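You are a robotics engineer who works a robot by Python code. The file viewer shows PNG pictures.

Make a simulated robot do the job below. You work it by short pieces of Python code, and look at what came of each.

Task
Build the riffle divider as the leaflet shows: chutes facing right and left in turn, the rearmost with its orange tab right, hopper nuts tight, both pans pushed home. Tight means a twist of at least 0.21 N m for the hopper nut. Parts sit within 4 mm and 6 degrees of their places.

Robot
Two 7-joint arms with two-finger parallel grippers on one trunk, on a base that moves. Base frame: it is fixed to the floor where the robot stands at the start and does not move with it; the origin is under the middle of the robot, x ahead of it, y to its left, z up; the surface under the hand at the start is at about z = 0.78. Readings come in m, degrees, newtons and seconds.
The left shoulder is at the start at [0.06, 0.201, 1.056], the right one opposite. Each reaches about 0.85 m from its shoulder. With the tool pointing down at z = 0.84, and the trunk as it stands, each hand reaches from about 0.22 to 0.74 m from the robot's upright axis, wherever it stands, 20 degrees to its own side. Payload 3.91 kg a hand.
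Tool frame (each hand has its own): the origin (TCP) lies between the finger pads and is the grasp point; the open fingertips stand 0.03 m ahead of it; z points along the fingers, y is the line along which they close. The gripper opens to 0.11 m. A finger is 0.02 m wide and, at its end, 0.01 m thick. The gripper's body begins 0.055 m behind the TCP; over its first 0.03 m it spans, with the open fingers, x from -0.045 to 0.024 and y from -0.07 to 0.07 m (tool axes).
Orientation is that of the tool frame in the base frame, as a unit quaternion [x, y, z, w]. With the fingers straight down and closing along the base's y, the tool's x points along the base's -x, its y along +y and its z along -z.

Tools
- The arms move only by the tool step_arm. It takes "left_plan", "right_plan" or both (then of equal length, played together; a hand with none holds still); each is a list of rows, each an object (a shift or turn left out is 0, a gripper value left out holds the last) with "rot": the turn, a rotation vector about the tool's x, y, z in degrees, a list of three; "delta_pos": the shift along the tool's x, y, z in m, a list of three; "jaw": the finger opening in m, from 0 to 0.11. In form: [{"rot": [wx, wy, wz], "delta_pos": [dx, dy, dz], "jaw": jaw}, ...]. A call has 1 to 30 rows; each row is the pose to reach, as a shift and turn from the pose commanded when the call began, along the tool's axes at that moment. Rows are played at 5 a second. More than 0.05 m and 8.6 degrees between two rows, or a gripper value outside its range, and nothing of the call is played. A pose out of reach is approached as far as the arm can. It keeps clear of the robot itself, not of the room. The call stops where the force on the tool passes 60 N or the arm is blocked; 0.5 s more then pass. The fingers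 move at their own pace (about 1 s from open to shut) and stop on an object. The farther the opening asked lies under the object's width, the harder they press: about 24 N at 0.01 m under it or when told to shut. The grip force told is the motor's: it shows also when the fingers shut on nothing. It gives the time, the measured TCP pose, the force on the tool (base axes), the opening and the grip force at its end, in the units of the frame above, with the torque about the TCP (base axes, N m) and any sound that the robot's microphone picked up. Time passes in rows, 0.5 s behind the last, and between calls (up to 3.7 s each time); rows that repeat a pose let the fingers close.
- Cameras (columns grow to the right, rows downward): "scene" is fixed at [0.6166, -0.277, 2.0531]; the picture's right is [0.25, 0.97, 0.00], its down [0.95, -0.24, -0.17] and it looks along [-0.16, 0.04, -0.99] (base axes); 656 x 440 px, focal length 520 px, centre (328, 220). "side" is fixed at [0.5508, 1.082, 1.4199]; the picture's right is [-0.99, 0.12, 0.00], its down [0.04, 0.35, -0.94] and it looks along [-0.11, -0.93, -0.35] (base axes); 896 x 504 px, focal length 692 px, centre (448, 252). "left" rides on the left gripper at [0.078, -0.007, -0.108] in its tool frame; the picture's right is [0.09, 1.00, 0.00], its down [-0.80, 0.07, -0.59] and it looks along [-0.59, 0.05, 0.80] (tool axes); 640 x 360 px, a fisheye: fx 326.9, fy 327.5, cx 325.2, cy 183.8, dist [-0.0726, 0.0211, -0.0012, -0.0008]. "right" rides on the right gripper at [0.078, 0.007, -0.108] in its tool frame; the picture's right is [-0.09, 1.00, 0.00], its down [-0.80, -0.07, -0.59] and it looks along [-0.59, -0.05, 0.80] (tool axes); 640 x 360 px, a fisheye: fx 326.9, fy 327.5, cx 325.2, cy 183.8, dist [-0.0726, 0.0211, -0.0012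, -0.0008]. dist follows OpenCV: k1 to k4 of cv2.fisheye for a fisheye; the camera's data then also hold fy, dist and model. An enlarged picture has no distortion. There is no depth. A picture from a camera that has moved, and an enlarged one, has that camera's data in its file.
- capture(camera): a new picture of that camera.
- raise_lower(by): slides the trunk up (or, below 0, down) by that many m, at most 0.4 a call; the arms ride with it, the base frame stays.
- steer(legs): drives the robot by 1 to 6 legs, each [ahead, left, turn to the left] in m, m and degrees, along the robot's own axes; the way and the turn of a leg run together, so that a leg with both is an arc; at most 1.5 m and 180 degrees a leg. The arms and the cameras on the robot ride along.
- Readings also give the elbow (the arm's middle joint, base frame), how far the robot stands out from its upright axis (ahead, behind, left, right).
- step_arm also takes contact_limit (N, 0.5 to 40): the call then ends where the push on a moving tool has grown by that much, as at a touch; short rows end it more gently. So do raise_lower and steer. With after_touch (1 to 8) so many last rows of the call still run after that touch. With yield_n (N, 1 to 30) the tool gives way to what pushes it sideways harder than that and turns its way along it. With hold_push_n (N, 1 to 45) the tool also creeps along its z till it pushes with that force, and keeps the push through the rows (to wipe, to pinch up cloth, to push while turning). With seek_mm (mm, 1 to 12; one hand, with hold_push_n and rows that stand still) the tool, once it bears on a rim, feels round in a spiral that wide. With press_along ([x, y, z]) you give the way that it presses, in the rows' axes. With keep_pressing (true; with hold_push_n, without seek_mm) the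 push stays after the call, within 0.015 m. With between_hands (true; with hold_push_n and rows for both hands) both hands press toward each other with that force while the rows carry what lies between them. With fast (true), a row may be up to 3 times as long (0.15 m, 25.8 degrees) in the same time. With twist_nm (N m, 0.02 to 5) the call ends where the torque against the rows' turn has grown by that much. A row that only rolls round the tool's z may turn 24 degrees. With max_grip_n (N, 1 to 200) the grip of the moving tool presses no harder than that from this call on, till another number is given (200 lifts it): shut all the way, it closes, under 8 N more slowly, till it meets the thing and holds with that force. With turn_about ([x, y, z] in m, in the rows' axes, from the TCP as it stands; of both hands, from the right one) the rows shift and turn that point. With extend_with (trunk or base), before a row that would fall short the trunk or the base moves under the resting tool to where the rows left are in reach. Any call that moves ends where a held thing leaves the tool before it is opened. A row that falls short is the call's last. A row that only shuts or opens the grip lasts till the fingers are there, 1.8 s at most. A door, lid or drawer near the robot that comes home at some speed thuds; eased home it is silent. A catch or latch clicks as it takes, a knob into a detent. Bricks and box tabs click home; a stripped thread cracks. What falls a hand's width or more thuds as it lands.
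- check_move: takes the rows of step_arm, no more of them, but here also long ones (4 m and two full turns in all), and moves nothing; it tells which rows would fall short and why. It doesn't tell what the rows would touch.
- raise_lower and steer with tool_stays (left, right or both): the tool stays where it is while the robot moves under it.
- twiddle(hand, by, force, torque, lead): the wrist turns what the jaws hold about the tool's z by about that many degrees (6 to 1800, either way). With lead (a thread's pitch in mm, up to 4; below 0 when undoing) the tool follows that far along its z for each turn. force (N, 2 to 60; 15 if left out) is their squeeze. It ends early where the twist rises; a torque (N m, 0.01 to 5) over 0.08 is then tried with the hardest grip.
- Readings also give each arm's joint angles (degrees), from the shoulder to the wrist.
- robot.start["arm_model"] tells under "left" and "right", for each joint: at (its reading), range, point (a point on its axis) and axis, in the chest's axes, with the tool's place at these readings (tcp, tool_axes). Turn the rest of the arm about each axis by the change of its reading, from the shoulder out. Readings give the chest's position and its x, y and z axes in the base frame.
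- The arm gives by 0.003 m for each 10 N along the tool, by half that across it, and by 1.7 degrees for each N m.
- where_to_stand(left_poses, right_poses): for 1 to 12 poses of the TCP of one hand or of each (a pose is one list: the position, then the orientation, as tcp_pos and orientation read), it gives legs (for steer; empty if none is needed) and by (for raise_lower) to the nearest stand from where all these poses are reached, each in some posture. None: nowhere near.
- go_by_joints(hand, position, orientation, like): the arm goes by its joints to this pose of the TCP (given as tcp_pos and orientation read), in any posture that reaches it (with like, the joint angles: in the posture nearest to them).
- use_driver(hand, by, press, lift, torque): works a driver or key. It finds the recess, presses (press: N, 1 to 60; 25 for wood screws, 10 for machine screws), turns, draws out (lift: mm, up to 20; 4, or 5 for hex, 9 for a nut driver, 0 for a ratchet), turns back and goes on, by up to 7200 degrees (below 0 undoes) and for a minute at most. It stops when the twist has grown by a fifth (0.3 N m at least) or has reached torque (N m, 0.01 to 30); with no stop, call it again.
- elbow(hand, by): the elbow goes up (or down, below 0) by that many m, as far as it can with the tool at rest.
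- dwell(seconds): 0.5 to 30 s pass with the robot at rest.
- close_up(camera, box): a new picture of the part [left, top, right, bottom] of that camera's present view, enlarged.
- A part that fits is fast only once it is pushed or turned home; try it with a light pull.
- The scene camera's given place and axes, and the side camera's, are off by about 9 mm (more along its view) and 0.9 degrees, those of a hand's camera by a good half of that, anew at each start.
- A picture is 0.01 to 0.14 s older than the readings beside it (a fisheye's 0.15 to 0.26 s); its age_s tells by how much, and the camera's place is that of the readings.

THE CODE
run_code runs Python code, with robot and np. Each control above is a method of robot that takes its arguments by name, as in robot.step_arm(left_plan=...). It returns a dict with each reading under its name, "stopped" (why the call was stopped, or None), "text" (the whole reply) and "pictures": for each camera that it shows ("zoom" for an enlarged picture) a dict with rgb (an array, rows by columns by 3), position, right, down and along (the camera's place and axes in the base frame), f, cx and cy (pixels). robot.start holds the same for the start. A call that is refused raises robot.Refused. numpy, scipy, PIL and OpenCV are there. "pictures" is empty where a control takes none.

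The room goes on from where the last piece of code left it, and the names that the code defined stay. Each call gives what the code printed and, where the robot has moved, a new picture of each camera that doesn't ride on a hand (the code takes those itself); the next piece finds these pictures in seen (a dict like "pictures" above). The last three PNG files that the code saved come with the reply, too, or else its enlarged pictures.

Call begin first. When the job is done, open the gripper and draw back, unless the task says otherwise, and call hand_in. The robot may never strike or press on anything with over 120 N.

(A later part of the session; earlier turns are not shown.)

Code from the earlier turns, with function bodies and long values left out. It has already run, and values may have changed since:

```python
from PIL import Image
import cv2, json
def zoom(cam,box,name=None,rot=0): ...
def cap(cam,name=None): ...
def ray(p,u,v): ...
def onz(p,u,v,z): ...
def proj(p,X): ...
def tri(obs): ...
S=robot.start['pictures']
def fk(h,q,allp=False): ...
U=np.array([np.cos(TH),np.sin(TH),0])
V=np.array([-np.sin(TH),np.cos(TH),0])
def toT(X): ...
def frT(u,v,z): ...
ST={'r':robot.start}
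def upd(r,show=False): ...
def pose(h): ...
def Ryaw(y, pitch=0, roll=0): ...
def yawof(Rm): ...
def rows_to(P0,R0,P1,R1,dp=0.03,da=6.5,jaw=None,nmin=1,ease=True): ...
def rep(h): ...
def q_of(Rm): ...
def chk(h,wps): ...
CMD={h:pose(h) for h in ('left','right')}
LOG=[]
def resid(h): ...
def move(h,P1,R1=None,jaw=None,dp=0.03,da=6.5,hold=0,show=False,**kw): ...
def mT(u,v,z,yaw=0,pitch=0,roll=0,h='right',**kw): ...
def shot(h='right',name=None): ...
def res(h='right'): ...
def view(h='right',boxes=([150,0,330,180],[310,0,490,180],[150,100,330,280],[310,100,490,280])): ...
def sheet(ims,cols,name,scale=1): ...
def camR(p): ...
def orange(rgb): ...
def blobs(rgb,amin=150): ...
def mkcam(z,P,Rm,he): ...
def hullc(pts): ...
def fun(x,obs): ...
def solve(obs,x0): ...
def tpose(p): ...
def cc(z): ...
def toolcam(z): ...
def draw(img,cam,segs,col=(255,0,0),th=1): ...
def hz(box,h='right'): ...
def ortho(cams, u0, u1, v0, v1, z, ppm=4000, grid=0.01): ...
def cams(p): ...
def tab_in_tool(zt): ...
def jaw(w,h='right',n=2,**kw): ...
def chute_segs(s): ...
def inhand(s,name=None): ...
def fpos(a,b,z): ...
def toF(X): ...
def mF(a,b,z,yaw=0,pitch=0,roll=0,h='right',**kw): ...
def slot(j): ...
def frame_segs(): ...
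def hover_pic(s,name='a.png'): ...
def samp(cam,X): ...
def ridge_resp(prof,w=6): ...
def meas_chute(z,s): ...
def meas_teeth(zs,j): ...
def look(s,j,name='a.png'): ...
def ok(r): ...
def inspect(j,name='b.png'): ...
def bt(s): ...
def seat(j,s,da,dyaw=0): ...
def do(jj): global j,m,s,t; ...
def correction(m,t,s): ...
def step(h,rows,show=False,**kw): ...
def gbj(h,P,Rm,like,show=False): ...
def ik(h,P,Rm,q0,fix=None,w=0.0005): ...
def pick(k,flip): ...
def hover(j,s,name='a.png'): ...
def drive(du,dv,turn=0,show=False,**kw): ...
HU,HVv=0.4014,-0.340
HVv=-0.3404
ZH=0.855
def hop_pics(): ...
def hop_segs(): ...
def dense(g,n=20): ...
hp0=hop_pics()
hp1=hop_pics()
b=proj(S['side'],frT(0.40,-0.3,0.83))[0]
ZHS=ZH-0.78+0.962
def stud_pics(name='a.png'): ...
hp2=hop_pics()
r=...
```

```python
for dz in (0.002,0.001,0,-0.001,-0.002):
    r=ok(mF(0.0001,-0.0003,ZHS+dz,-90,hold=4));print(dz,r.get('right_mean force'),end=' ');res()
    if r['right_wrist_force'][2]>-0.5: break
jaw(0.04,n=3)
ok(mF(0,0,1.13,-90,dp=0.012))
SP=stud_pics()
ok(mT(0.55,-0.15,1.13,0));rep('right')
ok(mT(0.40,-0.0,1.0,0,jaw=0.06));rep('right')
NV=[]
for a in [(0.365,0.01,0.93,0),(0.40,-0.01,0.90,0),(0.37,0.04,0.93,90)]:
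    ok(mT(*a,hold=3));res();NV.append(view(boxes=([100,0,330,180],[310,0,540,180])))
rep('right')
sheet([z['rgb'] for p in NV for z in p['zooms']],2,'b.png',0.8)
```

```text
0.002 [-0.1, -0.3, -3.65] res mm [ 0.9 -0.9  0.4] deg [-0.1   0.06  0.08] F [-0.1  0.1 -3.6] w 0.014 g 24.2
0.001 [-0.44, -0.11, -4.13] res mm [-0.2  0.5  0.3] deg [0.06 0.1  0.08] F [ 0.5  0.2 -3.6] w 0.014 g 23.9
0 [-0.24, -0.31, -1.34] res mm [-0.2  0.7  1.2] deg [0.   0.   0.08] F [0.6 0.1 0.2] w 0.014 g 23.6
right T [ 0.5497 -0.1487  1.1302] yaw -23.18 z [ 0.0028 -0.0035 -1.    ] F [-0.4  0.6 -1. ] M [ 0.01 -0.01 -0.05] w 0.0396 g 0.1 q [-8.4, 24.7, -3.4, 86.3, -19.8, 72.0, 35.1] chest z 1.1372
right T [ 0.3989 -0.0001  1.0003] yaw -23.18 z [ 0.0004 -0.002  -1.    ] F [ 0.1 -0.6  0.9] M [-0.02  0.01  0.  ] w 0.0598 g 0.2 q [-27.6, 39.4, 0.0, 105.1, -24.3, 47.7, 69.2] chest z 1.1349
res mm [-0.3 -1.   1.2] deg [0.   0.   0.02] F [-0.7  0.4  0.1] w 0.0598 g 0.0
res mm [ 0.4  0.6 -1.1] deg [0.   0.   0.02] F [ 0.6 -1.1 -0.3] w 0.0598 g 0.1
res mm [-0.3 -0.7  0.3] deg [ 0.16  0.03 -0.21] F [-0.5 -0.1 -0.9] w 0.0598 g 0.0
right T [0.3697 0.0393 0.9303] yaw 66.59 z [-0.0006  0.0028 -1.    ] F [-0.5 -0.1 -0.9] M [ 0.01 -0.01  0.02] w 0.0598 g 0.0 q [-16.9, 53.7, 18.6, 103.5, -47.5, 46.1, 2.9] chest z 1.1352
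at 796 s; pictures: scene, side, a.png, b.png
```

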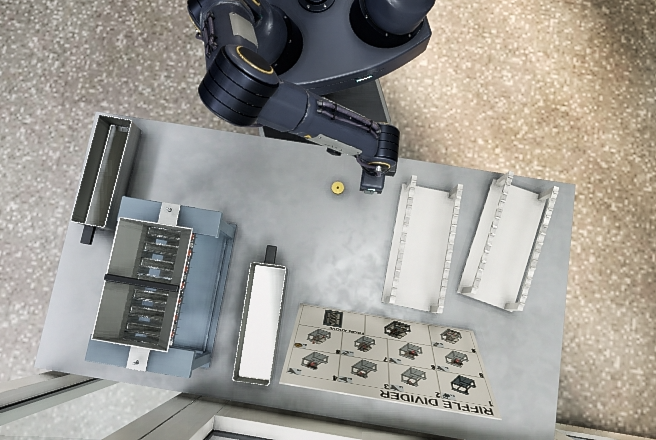

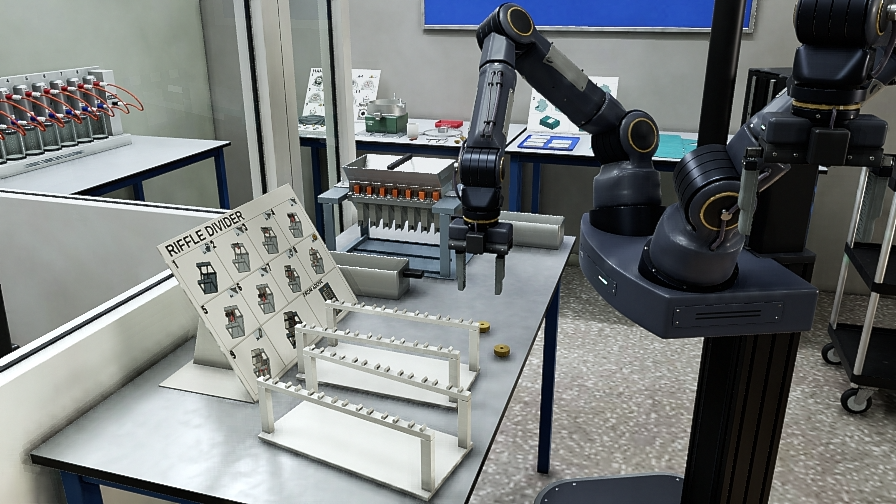

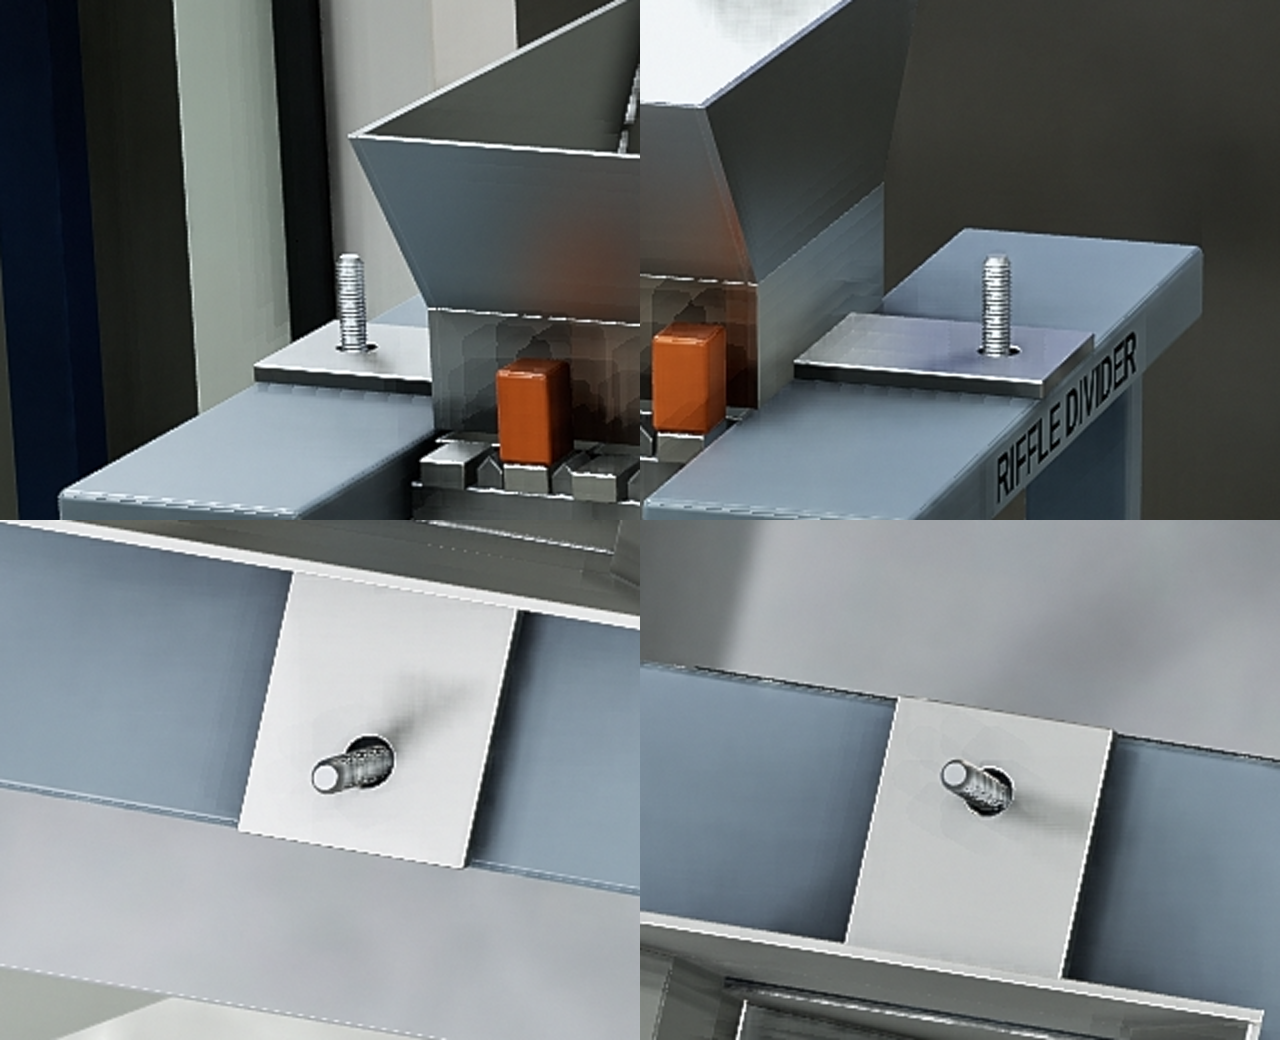

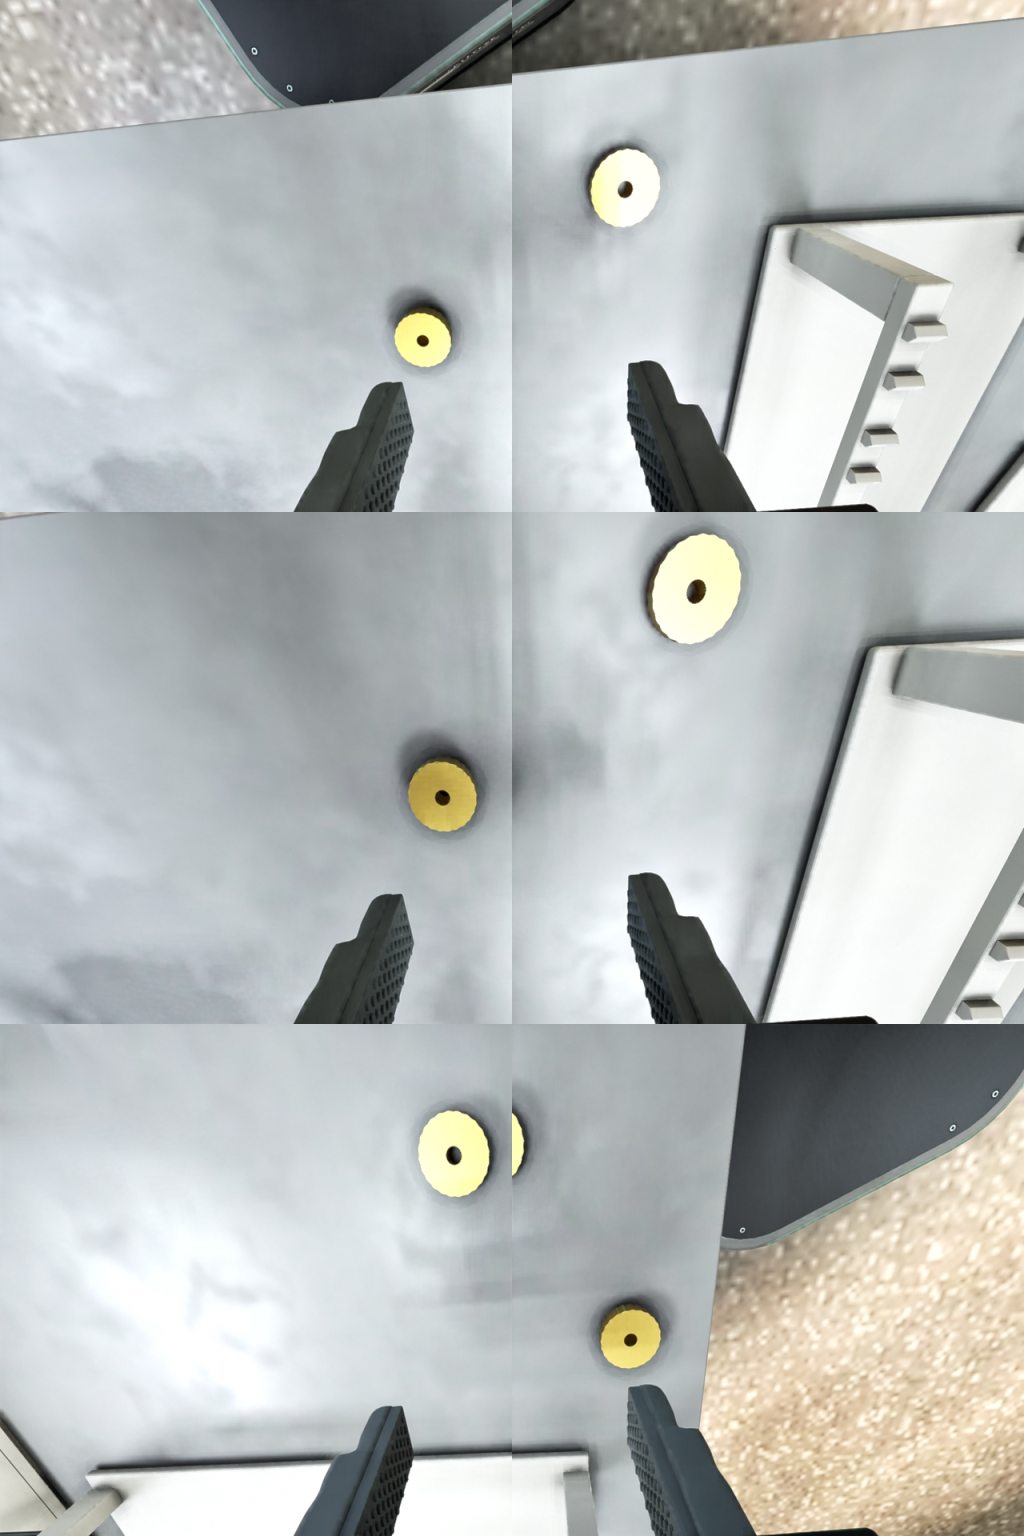

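```python
def nut_hole(z,X0,zt=0.792):
    c=cc(z);pr=proj(c,X0)[0]
    if not(40<pr[0]<600 and 40<pr[1]<600): return None
    f=z['rgb'].astype(float);g=f.mean(2);x,y=int(pr[0]),int(pr[1])
    yy,xx=np.mgrid[:640,:640];rad=np.linalg.norm(proj(c,X0+[0.009,0,0])[0]-pr)
    ring=(np.hypot(xx-pr[0],yy-pr[1])<rad);lvl=np.median(g[ring]);m=(ring&(g<lvl*0.62)).astype(np.uint8)
    cs,_=cv2.findContours(m,cv2.RETR_EXTERNAL,cv2.CHAIN_APPROX_NONE);cn=max(cs,key=cv2.contourArea)
    (cx,cy),ax,_=cv2.fitEllipse(cv2.convexHull(cn));return c,cx,cy
NUT=[]
for X0 in (np.array([0.3313,-0.1785,0.792]),np.array([0.312,-0.0747,0.792])):
    X0=X0+frT(0.005,0.002,0)
    ob=[o for p in NV for z in p['zooms'] for o in [nut_hole(z,X0)] if o]
    X,e=tri(ob);print(toT(X),e,[(round(o[1]),round(o[2])) for o in ob]);NUT.append(X)
ims=[ortho(cams(p),t[0]-0.02,t[0]+0.02,t[1]-0.02,t[1]+0.02,t[2],10000,0.005) for t in toT(np.array(NUT)) for p in NV]
sheet(ims,3,'a.png')
b=proj(S['side'],NUT[1])[0];z=zoom('side',[b[0]-75,b[1]-42,b[0]+75,b[1]+42]);Image.fromarray(cv2.resize(z['rgb'][100:360,280:600],None,fx=3,fy=3,interpolation=cv2.INTER_CUBIC)).save('b.png');print(z['f'],np.linalg.norm(NUT[1]-z['position']))
```

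```text
[ 0.3819 -0.0334  0.7938] [0.0003, 0.0004, 0.0001] [(528, 426), (553, 357), (567, 164)]
[0.3217 0.0548 0.7938] [0.0004, 0.0006, 0.0003] [(141, 237), (230, 99), (148, 395)]
4135.7 1.3372616831779576
at 796 s; pictures: a.png, b.png
```

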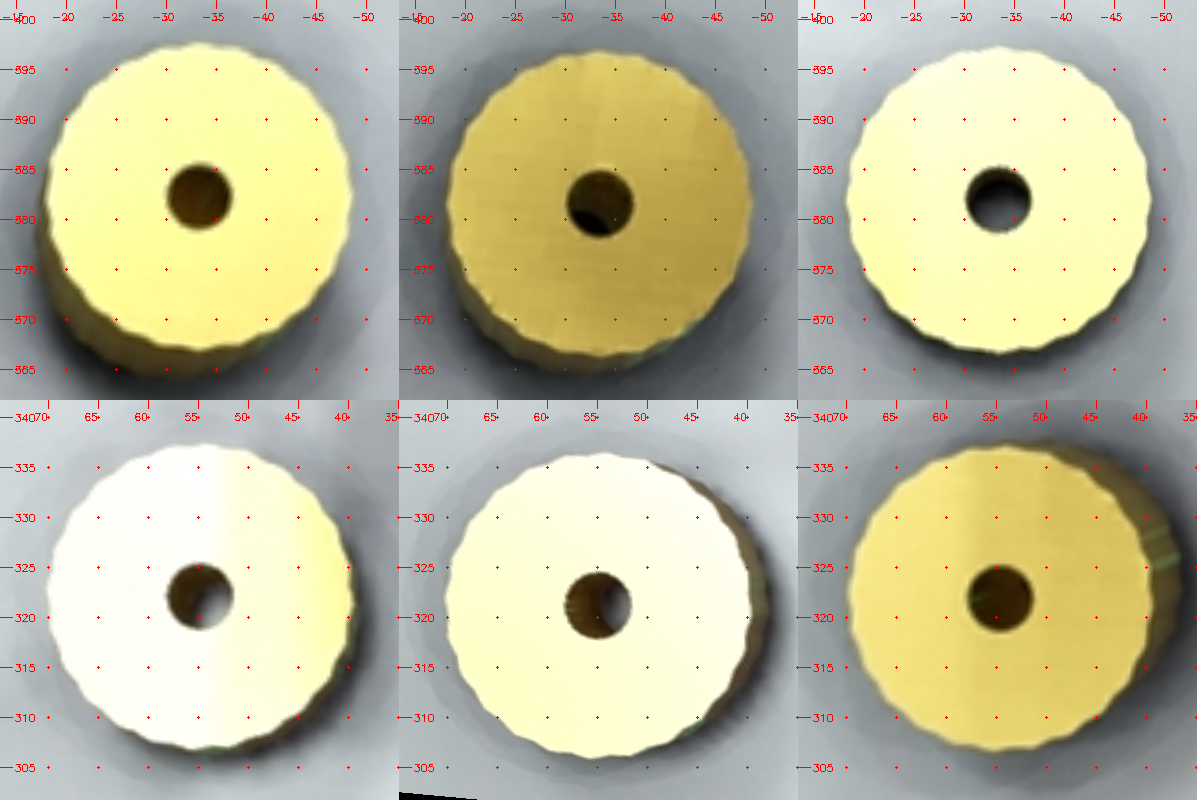

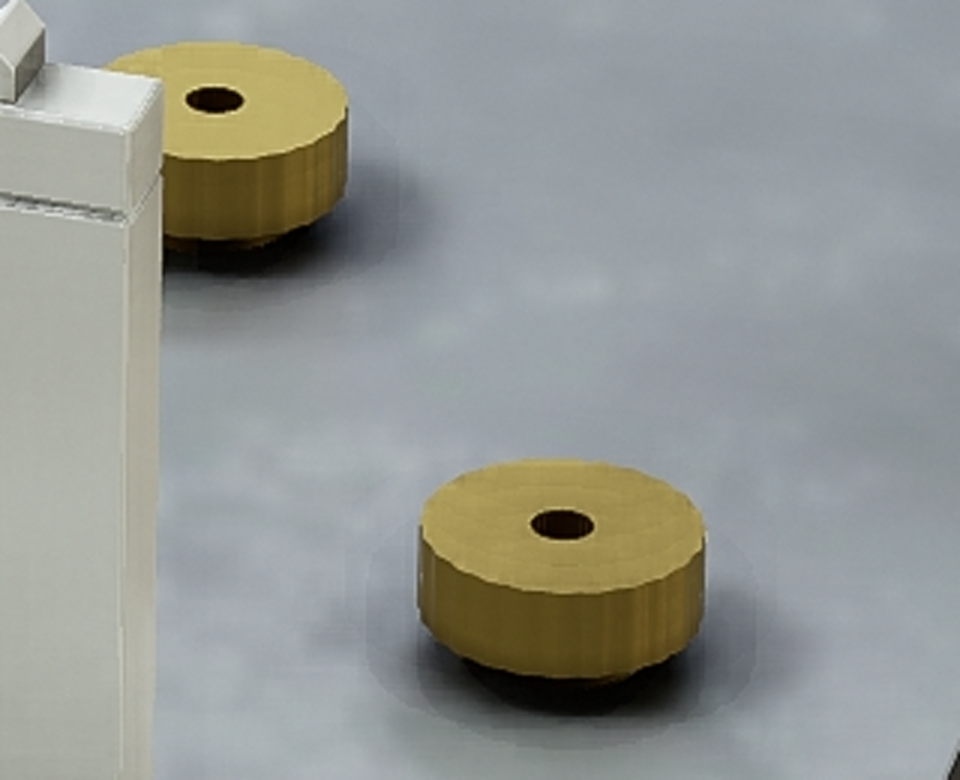

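```python
P,Rm=CMD['right']
d=P-S['side']['position'];yw=np.degrees(np.arctan2(d[1],d[0]))
print(yw)
ok(move('right',frT(0.42,0.0,0.93),Ryaw(yw+180),jaw=0.038,hold=3));res()
P,Rm=CMD['right']
b=proj(S['side'],P+[0,0,0.02])[0];z=zoom('side',[b[0]-75,b[1]-42,b[0]+75,b[1]+42],'a.png');print(z['f']/((P-z['position'])@z['along']))
```

```text
-99.2967039671326
res mm [-0.4  0.4 -0.2] deg [-0.1   0.05  0.05] F [ 0.2  0.2 -0.3] w 0.0379 g 0.0
3063.4783723561477
at 798 s; pictures: scene, side, a.png
```

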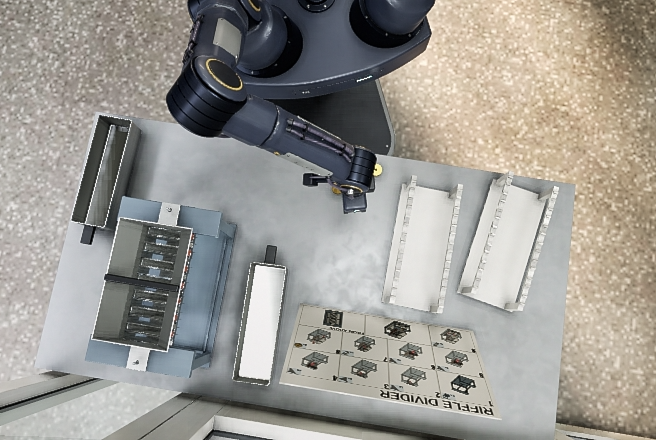

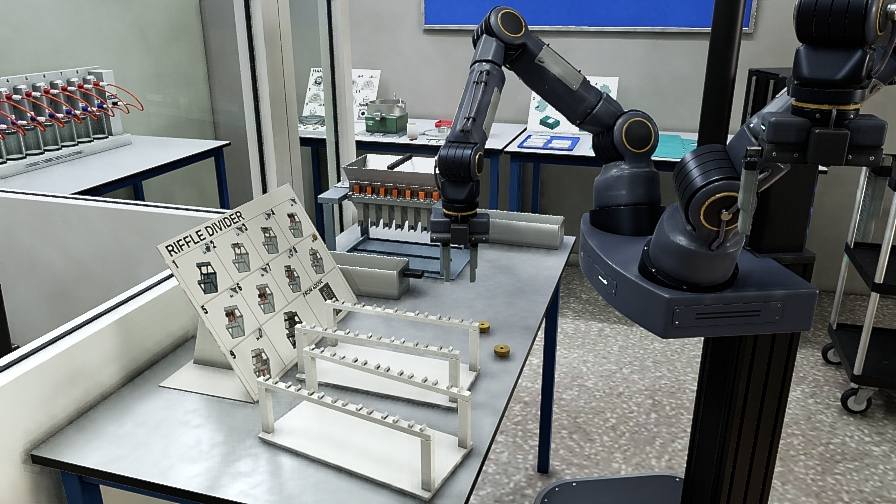

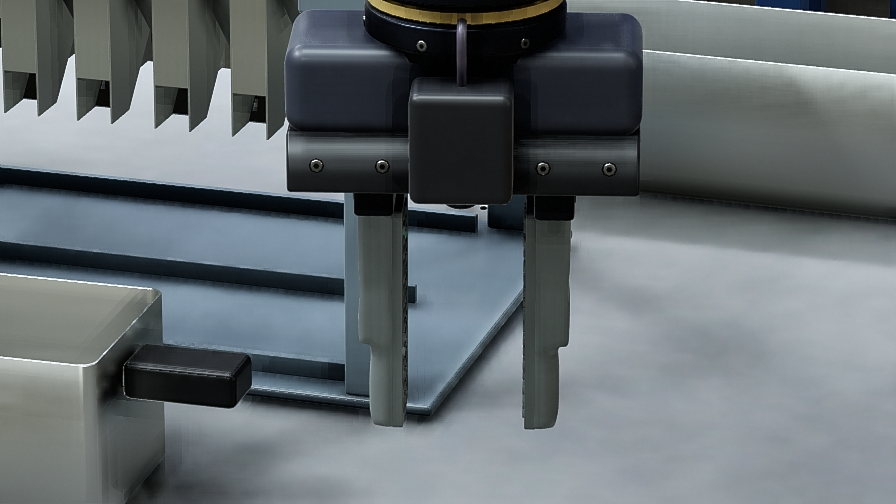

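```python
ZN=0.8135
def hole_tool(zt,guess=(0,0)):
    z=hz([285,95,365,175]);c=toolcam(z);X0=np.array([guess[0],guess[1],zt]);pr=proj(c,X0)[0]
    g=z['rgb'].astype(float).mean(2);yy,xx=np.mgrid[:640,:640];rad=np.linalg.norm(proj(c,X0+[0,0.009,0])[0]-pr)
    ring=(np.hypot(xx-pr[0],yy-pr[1])<rad);lvl=np.median(g[ring]);m=(ring&(g<lvl*0.66)).astype(np.uint8)
    cs,_=cv2.findContours(m,cv2.RETR_EXTERNAL,cv2.CHAIN_APPROX_NONE);cn=max(cs,key=cv2.contourArea)
    el=cv2.fitEllipse(cv2.convexHull(cn));im=z['rgb'].copy();cv2.ellipse(im,el,(255,0,0),1)
    return onz(c,*el[0],zt),im
t=toT(NUT[0])
ok(mT(t[0],t[1],0.87,90,jaw=0.05));ok(mT(t[0],t[1],ZN+0.004,90,dp=0.01,contact_limit=5));ok(mT(t[0],t[1],ZN,90,dp=0.002,hold=3,contact_limit=3));res()
ims=[];A=[];B=[]
for y in (90,175,85,0,-85,0):
    ok(mT(t[0],t[1],ZN,y,hold=3));X,im=hole_tool(ZN-0.7938);ims.append(im);print(y,(X*1e3).round(2),end=' ');res()
    Rm=CMD['right'][1];A.append(np.c_[np.eye(2),np.stack([Rm.T@U,Rm.T@V],1)[:2]]);B.append(X[:2])
sol=np.linalg.lstsq(np.vstack(A),np.concatenate(B),rcond=None)[0];print('axis in tool, nut offset uv',sol*1e3,(np.vstack(A)@sol-np.concatenate(B))*1e3)
sheet(ims,3,'a.png',0.6)
```

```text
res mm [ 0.2 -0.2  0.1] deg [-0.07  0.32 -0.21] F [ 0.   0.  -0.1] w 0.0498 g 0.0
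Traceback (most recent call last):
  File "code44", line 14, in <module>
    ok(mT(t[0],t[1],ZN,y,hold=3));X,im=hole_tool(ZN-0.7938);ims.append(im);print(y,(X*1e3).round(2),end=' ');res()
                                       ~~~~~~~~~^^^^^^^^^^^
  File "code44", line 7, in hole_tool
    cs,_=cv2.findContours(m,cv2.RETR_EXTERNAL,cv2.CHAIN_APPROX_NONE);cn=max(cs,key=cv2.contourArea)
                                                                        ~~~^^^^^^^^^^^^^^^^^^^^^^^^
ValueError: max() iterable argument is empty
at 804 s; pictures: scene, side, 773_zoom.png
```

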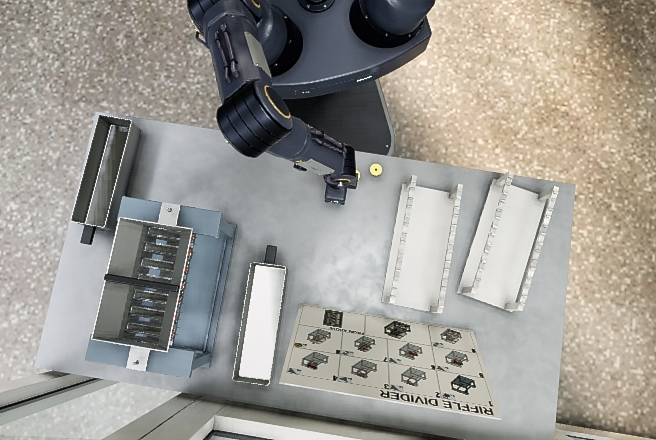

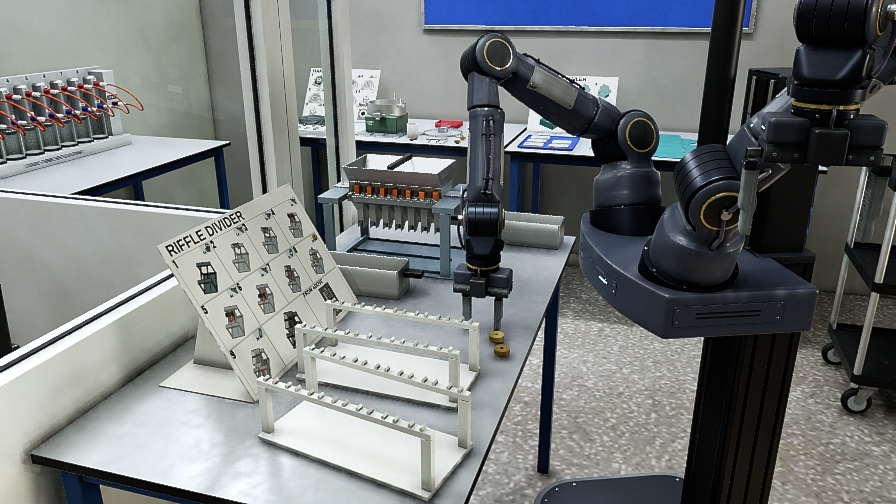

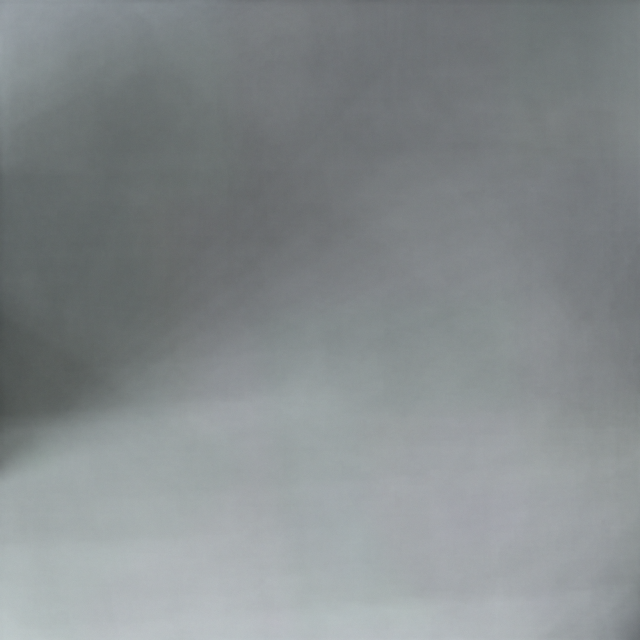

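```python
print(ST['r']['text'])
for l in LOG[-5:]: print(toT(l[1]),l[2].round(1),l[3].round(2))
cap('right','a.png')
b=proj(S['side'],NUT[0])[0];zoom('side',[b[0]-75,b[1]-42,b[0]+75,b[1]+42],'b.png')
zoom('scene',[290,140,410,220],'c.png');print(t,NUT)
```

```text
time: 804.3
left_tcp_pos: [0.0776, 0.3936, 1.1995]
left_orientation: [-0.572, 0.82, 0.003, -0.002]
left_wrist_force: [-0.1, -0.1, 0.4]
left_mean force: [0.25, 0.04, 0.07]
left_torque: [0.0, -0.02, 0.02]
left_width: 0.1099
left_grip_force: 0.0
left_joint angles: [-8.3, -32.9, -43.9, 99.5, -39.1, 92.1, 30.8]
left_elbow: [-0.1641, 0.1977, 1.3942]
right_tcp_pos: [0.3381, -0.1814, 0.8137]
right_orientation: [-0.549, 0.836, 0.002, -0.002]
right_wrist_force: [-0.3, 0.8, 0.2]
right_mean force: [-0.08, 0.07, 0.41]
right_torque: [0.03, 0.0, -0.01]
right_width: 0.0498
right_grip_force: 0.1
right_joint angles: [-13.2, 63.9, 4.1, 110.1, -64.2, 25.6, 11.5]
right_elbow: [0.3116, -0.3157, 1.2989]
right joints allow a turn about the tool's z of: [270.0, -190.0]
trunk travel left (down, up): [-0.58, 0.01]
robot x, y, heading: [-0.0444, -0.1282, 0.2]
stands out: [0.443, 0.287, 0.573, 0.287]
chest position: [-0.0423, -0.1264, 1.1354]
chest axes: [[1.0, 0.0, -0.0009], [0.0, 1.0, -0.001], [0.0009, 0.001, 1.0]]
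[0.42 0.   0.93] [-0.4  0.4 -0.2] [-0.1   0.05  0.05]
[ 0.3819 -0.0334  0.87  ] [ 0.4  0.1 -0.3] [-0.16  0.38 -0.06]
[ 0.3819 -0.0334  0.8175] [-0.2 -0.7 -0.2] [-0.22  0.28 -0.06]
[ 0.3819 -0.0334  0.8135] [ 0.2 -0.2  0.1] [-0.07  0.32 -0.21]
[ 0.3819 -0.0334  0.8135] [ 0.3 -0.2  0.2] [-0.07  0.32 -0.21]
[ 0.3819 -0.0334  0.7938] [array([ 0.3379, -0.1811,  0.7938]), array([ 0.3173, -0.0764,  0.7938])]
at 804 s; pictures: a.png, b.png, c.png
```

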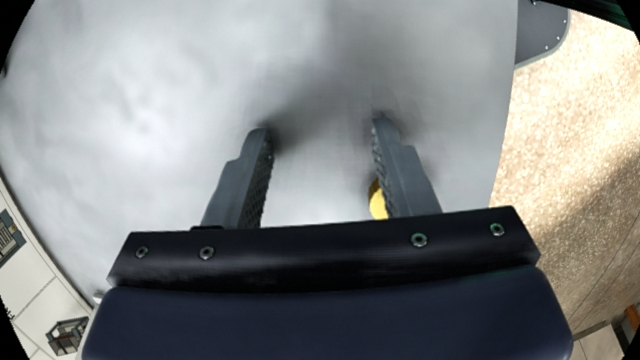

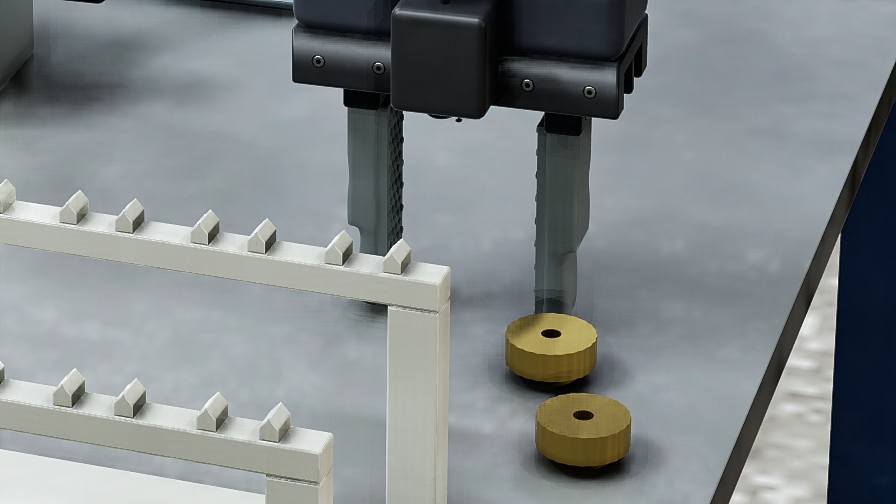

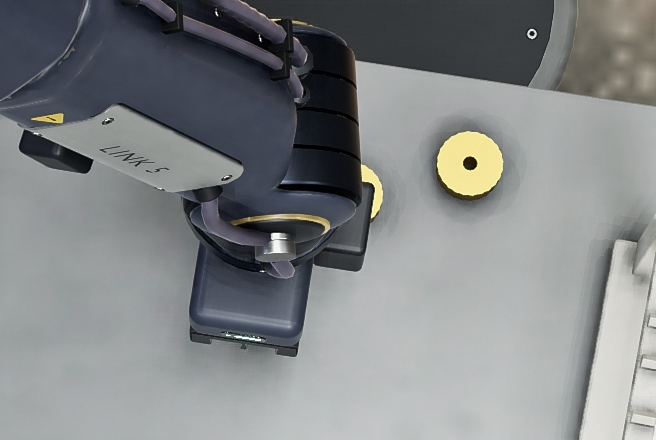

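```python
ok(mT(t[0],t[1],0.92,90,dp=0.02))
NV=[]
for a in [(0.36,0.02,0.93,90),(0.365,0.02,0.93,0),(0.385,0.01,0.90,0)]:
    ok(mT(*a,hold=3));res();NV.append(view(boxes=([150,0,330,180],[280,0,460,180])))
def yellow_blobs(z):
    f=z['rgb'].astype(int);m=((f[...,0]-f[...,2])>25)&((f[...,1]-f[...,2])>18)&(f[...,0]>120)
    m=cv2.morphologyEx(m.astype(np.uint8),cv2.MORPH_OPEN,np.ones((9,9),np.uint8))
    n,lab,st,cen=cv2.connectedComponentsWithStats(m);return [cen[i] for i in range(1,n) if 2500<st[i,4]<20000]
for p in NV:
    for z in p['zooms']: print([toT(onz(cc(z),*c,0.792)).round(4).tolist() for c in yellow_blobs(z)])
sheet([z['rgb'] for p in NV for z in p['zooms']],2,'a.png',0.7)
```

```text
res mm [-0.3  1.2 -0.1] deg [-0.07  0.32 -0.21] F [0.6 0.2 0.6] w 0.0498 g 0.0
res mm [-0.6 -1.  -0.5] deg [-0.05  0.22 -0.23] F [-0.8  0.3 -0.1] w 0.0498 g 0.0
res mm [-0.1  0.3  0.1] deg [-0.16  0.2  -0.23] F [-0.5  0.3 -0.2] w 0.0498 g 0.2
[[0.3544, 0.0004, 0.792]]
[[0.3446, 0.0011, 0.792], [0.3225, 0.0528, 0.792]]
[[0.3446, 0.0022, 0.792]]
[[0.3219, 0.0542, 0.792], [0.3447, 0.0022, 0.792]]
[[0.3441, 0.0015, 0.792]]
[[0.3229, 0.0535, 0.792], [0.3441, 0.0015, 0.792]]
at 812 s; pictures: scene, side, a.png
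```

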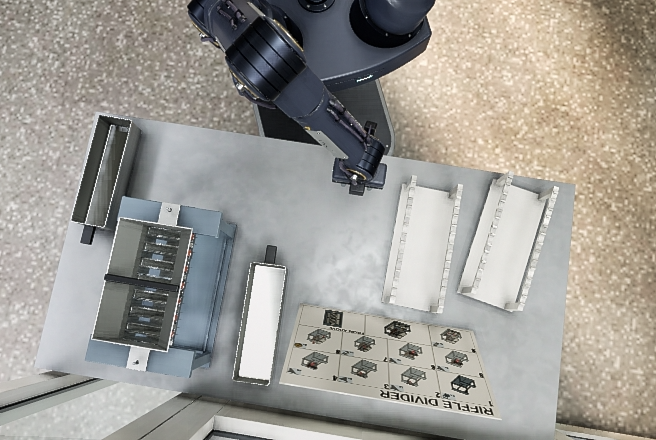

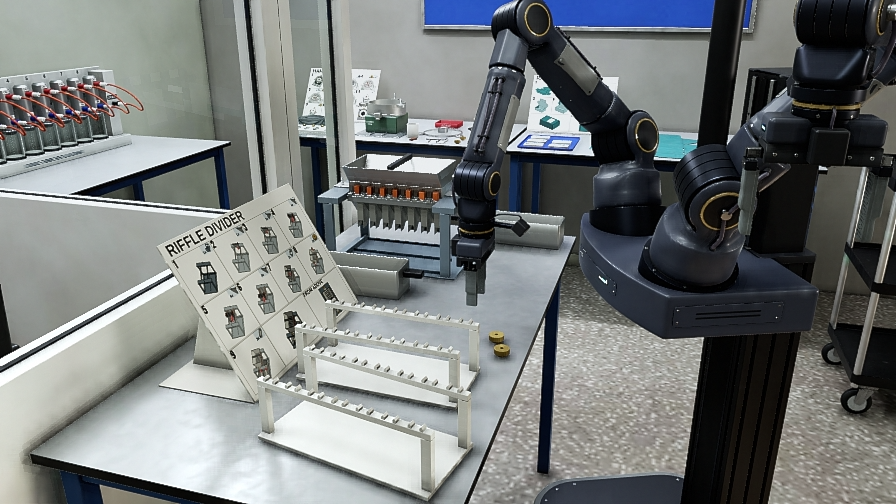

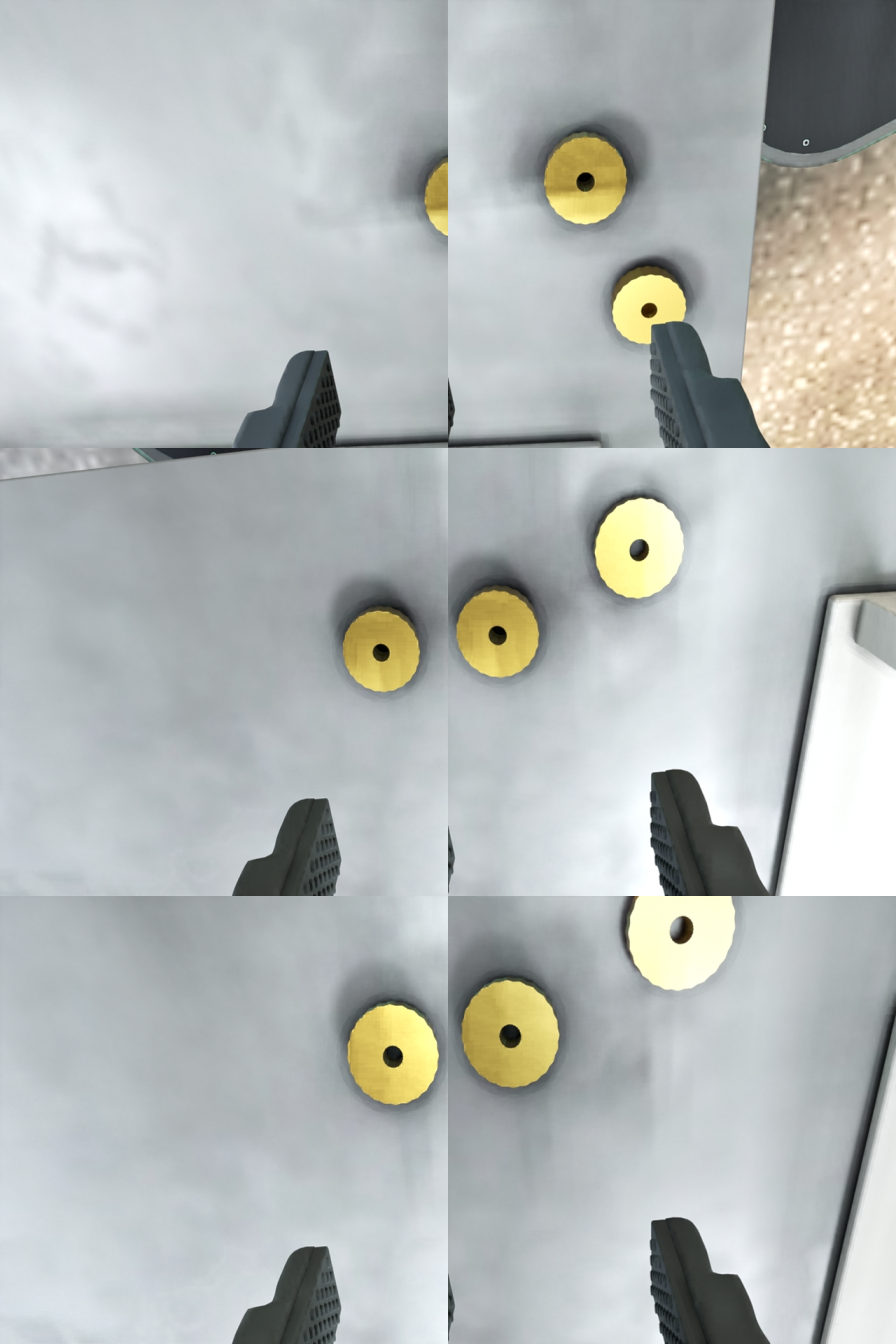

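```python
X0=frT(0.3446,0.0016,0.7938)
ob=[o for p in NV for z in p['zooms'] for o in [nut_hole(z,X0)] if o]
X,e=tri(ob);print(toT(X),e);NUT[0]=X;t=toT(X)
ok(mT(t[0],t[1],0.845,0,jaw=0.044,dp=0.015,hold=3))
v=hz([265,60,385,180]);print([toT(onz(cc(v),*c,0.792)).round(4).tolist() for c in yellow_blobs(v)]);Image.fromarray(v['rgb']).save('b.png')
ok(mT(t[0],t[1],ZN,0,dp=0.006,hold=3,contact_limit=3));res()
ims=[];A=[];B=[]
for y in (0,90,175,85,0):
    ok(mT(t[0],t[1],ZN,y,hold=3));X,im=hole_tool(ZN-0.7938);ims.append(im);print(y,(X*1e3).round(2),end=' ');res()
    Rm=CMD['right'][1];A.append(np.c_[np.eye(2),np.stack([Rm.T@U,Rm.T@V],1)[:2]]);B.append(X[:2])
sol=np.linalg.lstsq(np.vstack(A),np.concatenate(B),rcond=None)[0];print('axis in tool, nut offset uv',sol*1e3,(np.vstack(A)@sol-np.concatenate(B))*1e3)
sheet(ims,3,'a.png',0.6)
```

```text
[0.3449 0.0017 0.792 ] [0.0003, 0.0005, 0.0005, 0.0004, 0.0003]
[]
res mm [ 0.1 -0.5  1. ] deg [-0.2  -0.16 -0.23] F [ 0.4 -0.7  0.2] w 0.0438 g 0.1
0 [ 0.43  0.67 19.7 ] res mm [ 0.1 -0.5  1. ] deg [-0.2  -0.16 -0.23] F [ 0.1 -0.1 -0.2] w 0.0438 g 0.2
90 [-0.56  0.49 19.7 ] res mm [-0.7 -0.9 -0.2] deg [-0.19  0.13 -0.06] F [-0.1 -0.3 -0.1] w 0.0438 g 0.0
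175 [-0.64 -0.91 19.7 ] res mm [0.5 0.8 1.3] deg [-0.26  0.19 -0.04] F [0.3 0.5 0.2] w 0.0438 g 0.1
85 [-0.12  0.32 19.7 ] res mm [-0.9  0.2 -1.2] deg [-0.19  0.13  0.05] F [ 0.7  0.2 -0.3] w 0.0438 g 0.1
0 [ 0.18  0.68 19.7 ] res mm [-0.4  0.6  0.7] deg [-0.22 -0.05 -0.12] F [-0.7  0.4  0.4] w 0.0438 g 0.0
axis in tool, nut offset uv [ 0.0261 -0.0586 -0.4122  0.6269] [ 0.0132 -0.0983 -0.0407 -0.1407  0.2033  0.2628 -0.4385  0.0831  0.2625 -0.1068]
at 834 s; pictures: scene, side, b.png, a.png
```

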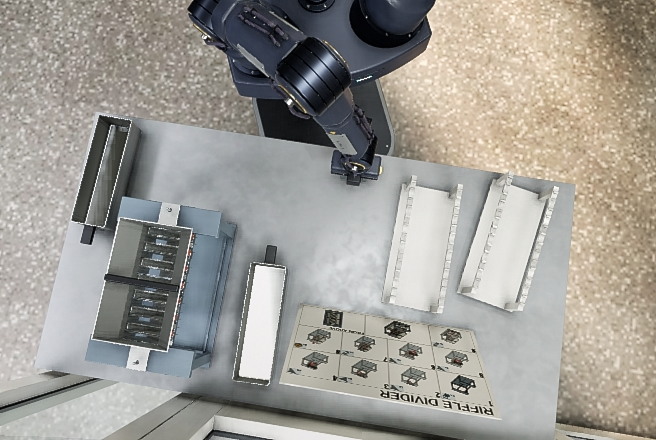

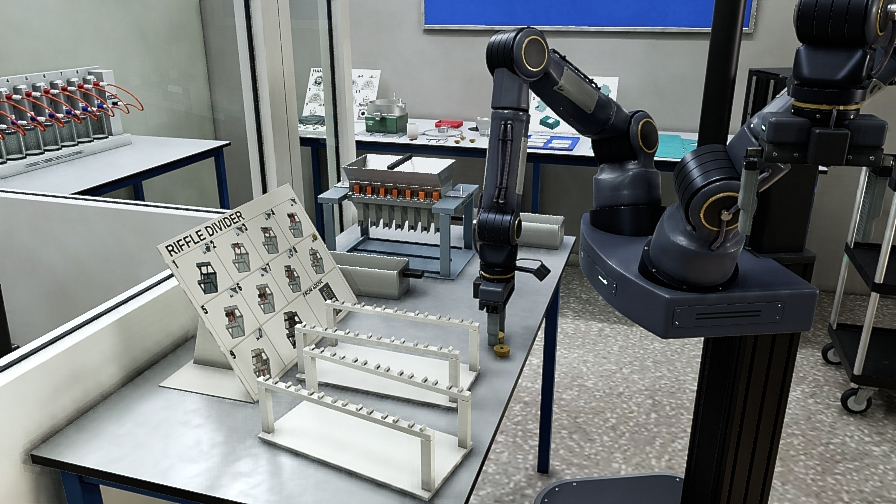

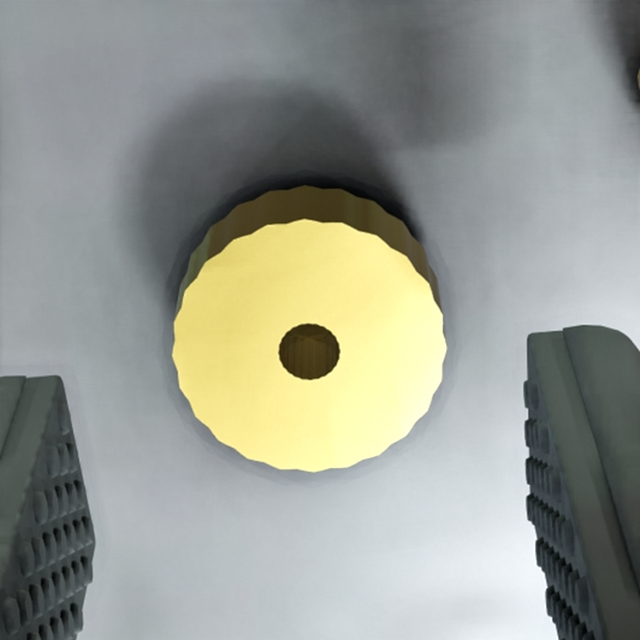

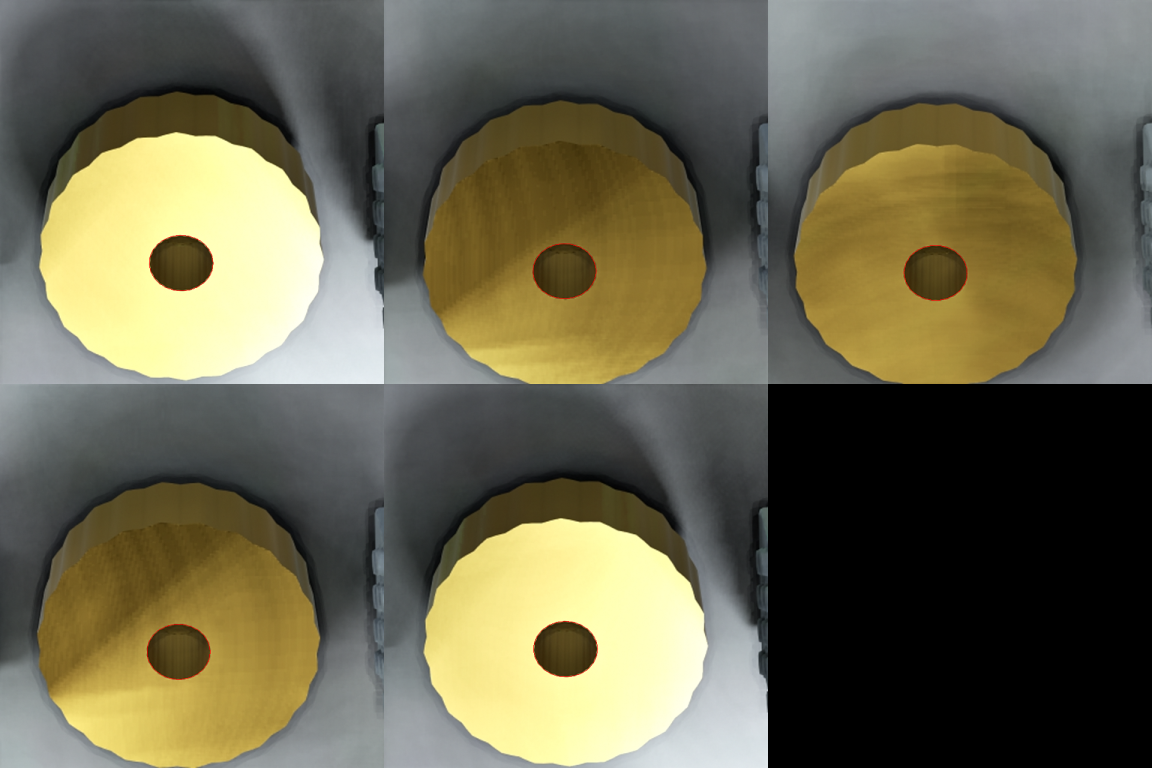

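```python
ok(mT(t[0]-0.0003,t[1]+0.0007,ZN,0,hold=2))
ok(jaw(0.0,n=4));res()
X,im1=hole_tool(ZN-0.7938);print(X*1e3)
ok(mT(t[0],t[1],0.86,0,dp=0.012))
ok(mT(0.45,-0.08,1.07,0,dp=0.03));rep('right')
ok(mF(-0.20,0.05,1.08,0,dp=0.03))
q,e,el=ik('right',*CMD['right'],[20,20,15,90,-20,65,10],fix=(2,10));print(q)
rep('right')
ok(mF(-0.16,0,1.075,0,dp=0.02));ok(mF(-0.16,0,1.055,0,dp=0.01,hold=3));res();rep('right')
X,im2=hole_tool(ZN-0.7938);print(X*1e3)
z=hz([270,40,380,150]);im=z['rgb'].copy()
circ=lambda c,r:[c+r*(np.cos(a)*U+np.sin(a)*V) for a in np.linspace(0,2*np.pi,40)]
draw(im,cc(z),[circ(fpos(-.16,0,.9837),.003),circ(fpos(-.16,0,.965),.003)])
sheet([im1,im2,im],3,'a.png')
```

```text
res mm [0.  0.3 0.3] deg [-0.14  0.09  0.02] F [0.5 0.9 0.1] w 0.0285 g 23.9
[-0.8421 -0.0752 19.7   ]
right T [ 0.4507 -0.081   1.0699] yaw -23.18 z [-0.0016 -0.0024 -1.    ] F [-0.2  0.5 -0.9] M [-0.03  0.02 -0.01] w 0.0284 g 23.8 q [-16.0, 25.6, 2.7, 104.4, -23.7, 59.1, 55.6] chest z 1.1361
[ 28.2479   6.8272   9.9999 110.0007 -23.6514  59.0303  16.925 ]
right T [ 0.4827 -0.3267  1.0811] yaw -23.65 z [-0.0016 -0.0024 -1.    ] F [-0.6  0.2  0. ] M [0.01 0.   0.03] w 0.0284 g 24.3 q [9.6, 6.5, -9.9, 110.2, -21.0, 58.4, 14.6] chest z 1.1361
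res mm [-0.8 -0.1 -0.5] deg [-0.02  0.11  0.1 ] F [-0.2  0.  -1.4] w 0.0284 g 24.0
right T [ 0.5226 -0.3776  1.0545] yaw -23.65 z [-0.002  -0.0004 -1.    ] F [-0.2  0.  -1.4] M [-0.02 -0.01 -0.01] w 0.0284 g 24.0 q [16.7, 13.5, -13.4, 102.5, -17.4, 55.5, 3.0] chest z 1.1355
[-0.8791 -0.0764 19.7   ]
at 847 s; pictures: scene, side, a.png
```

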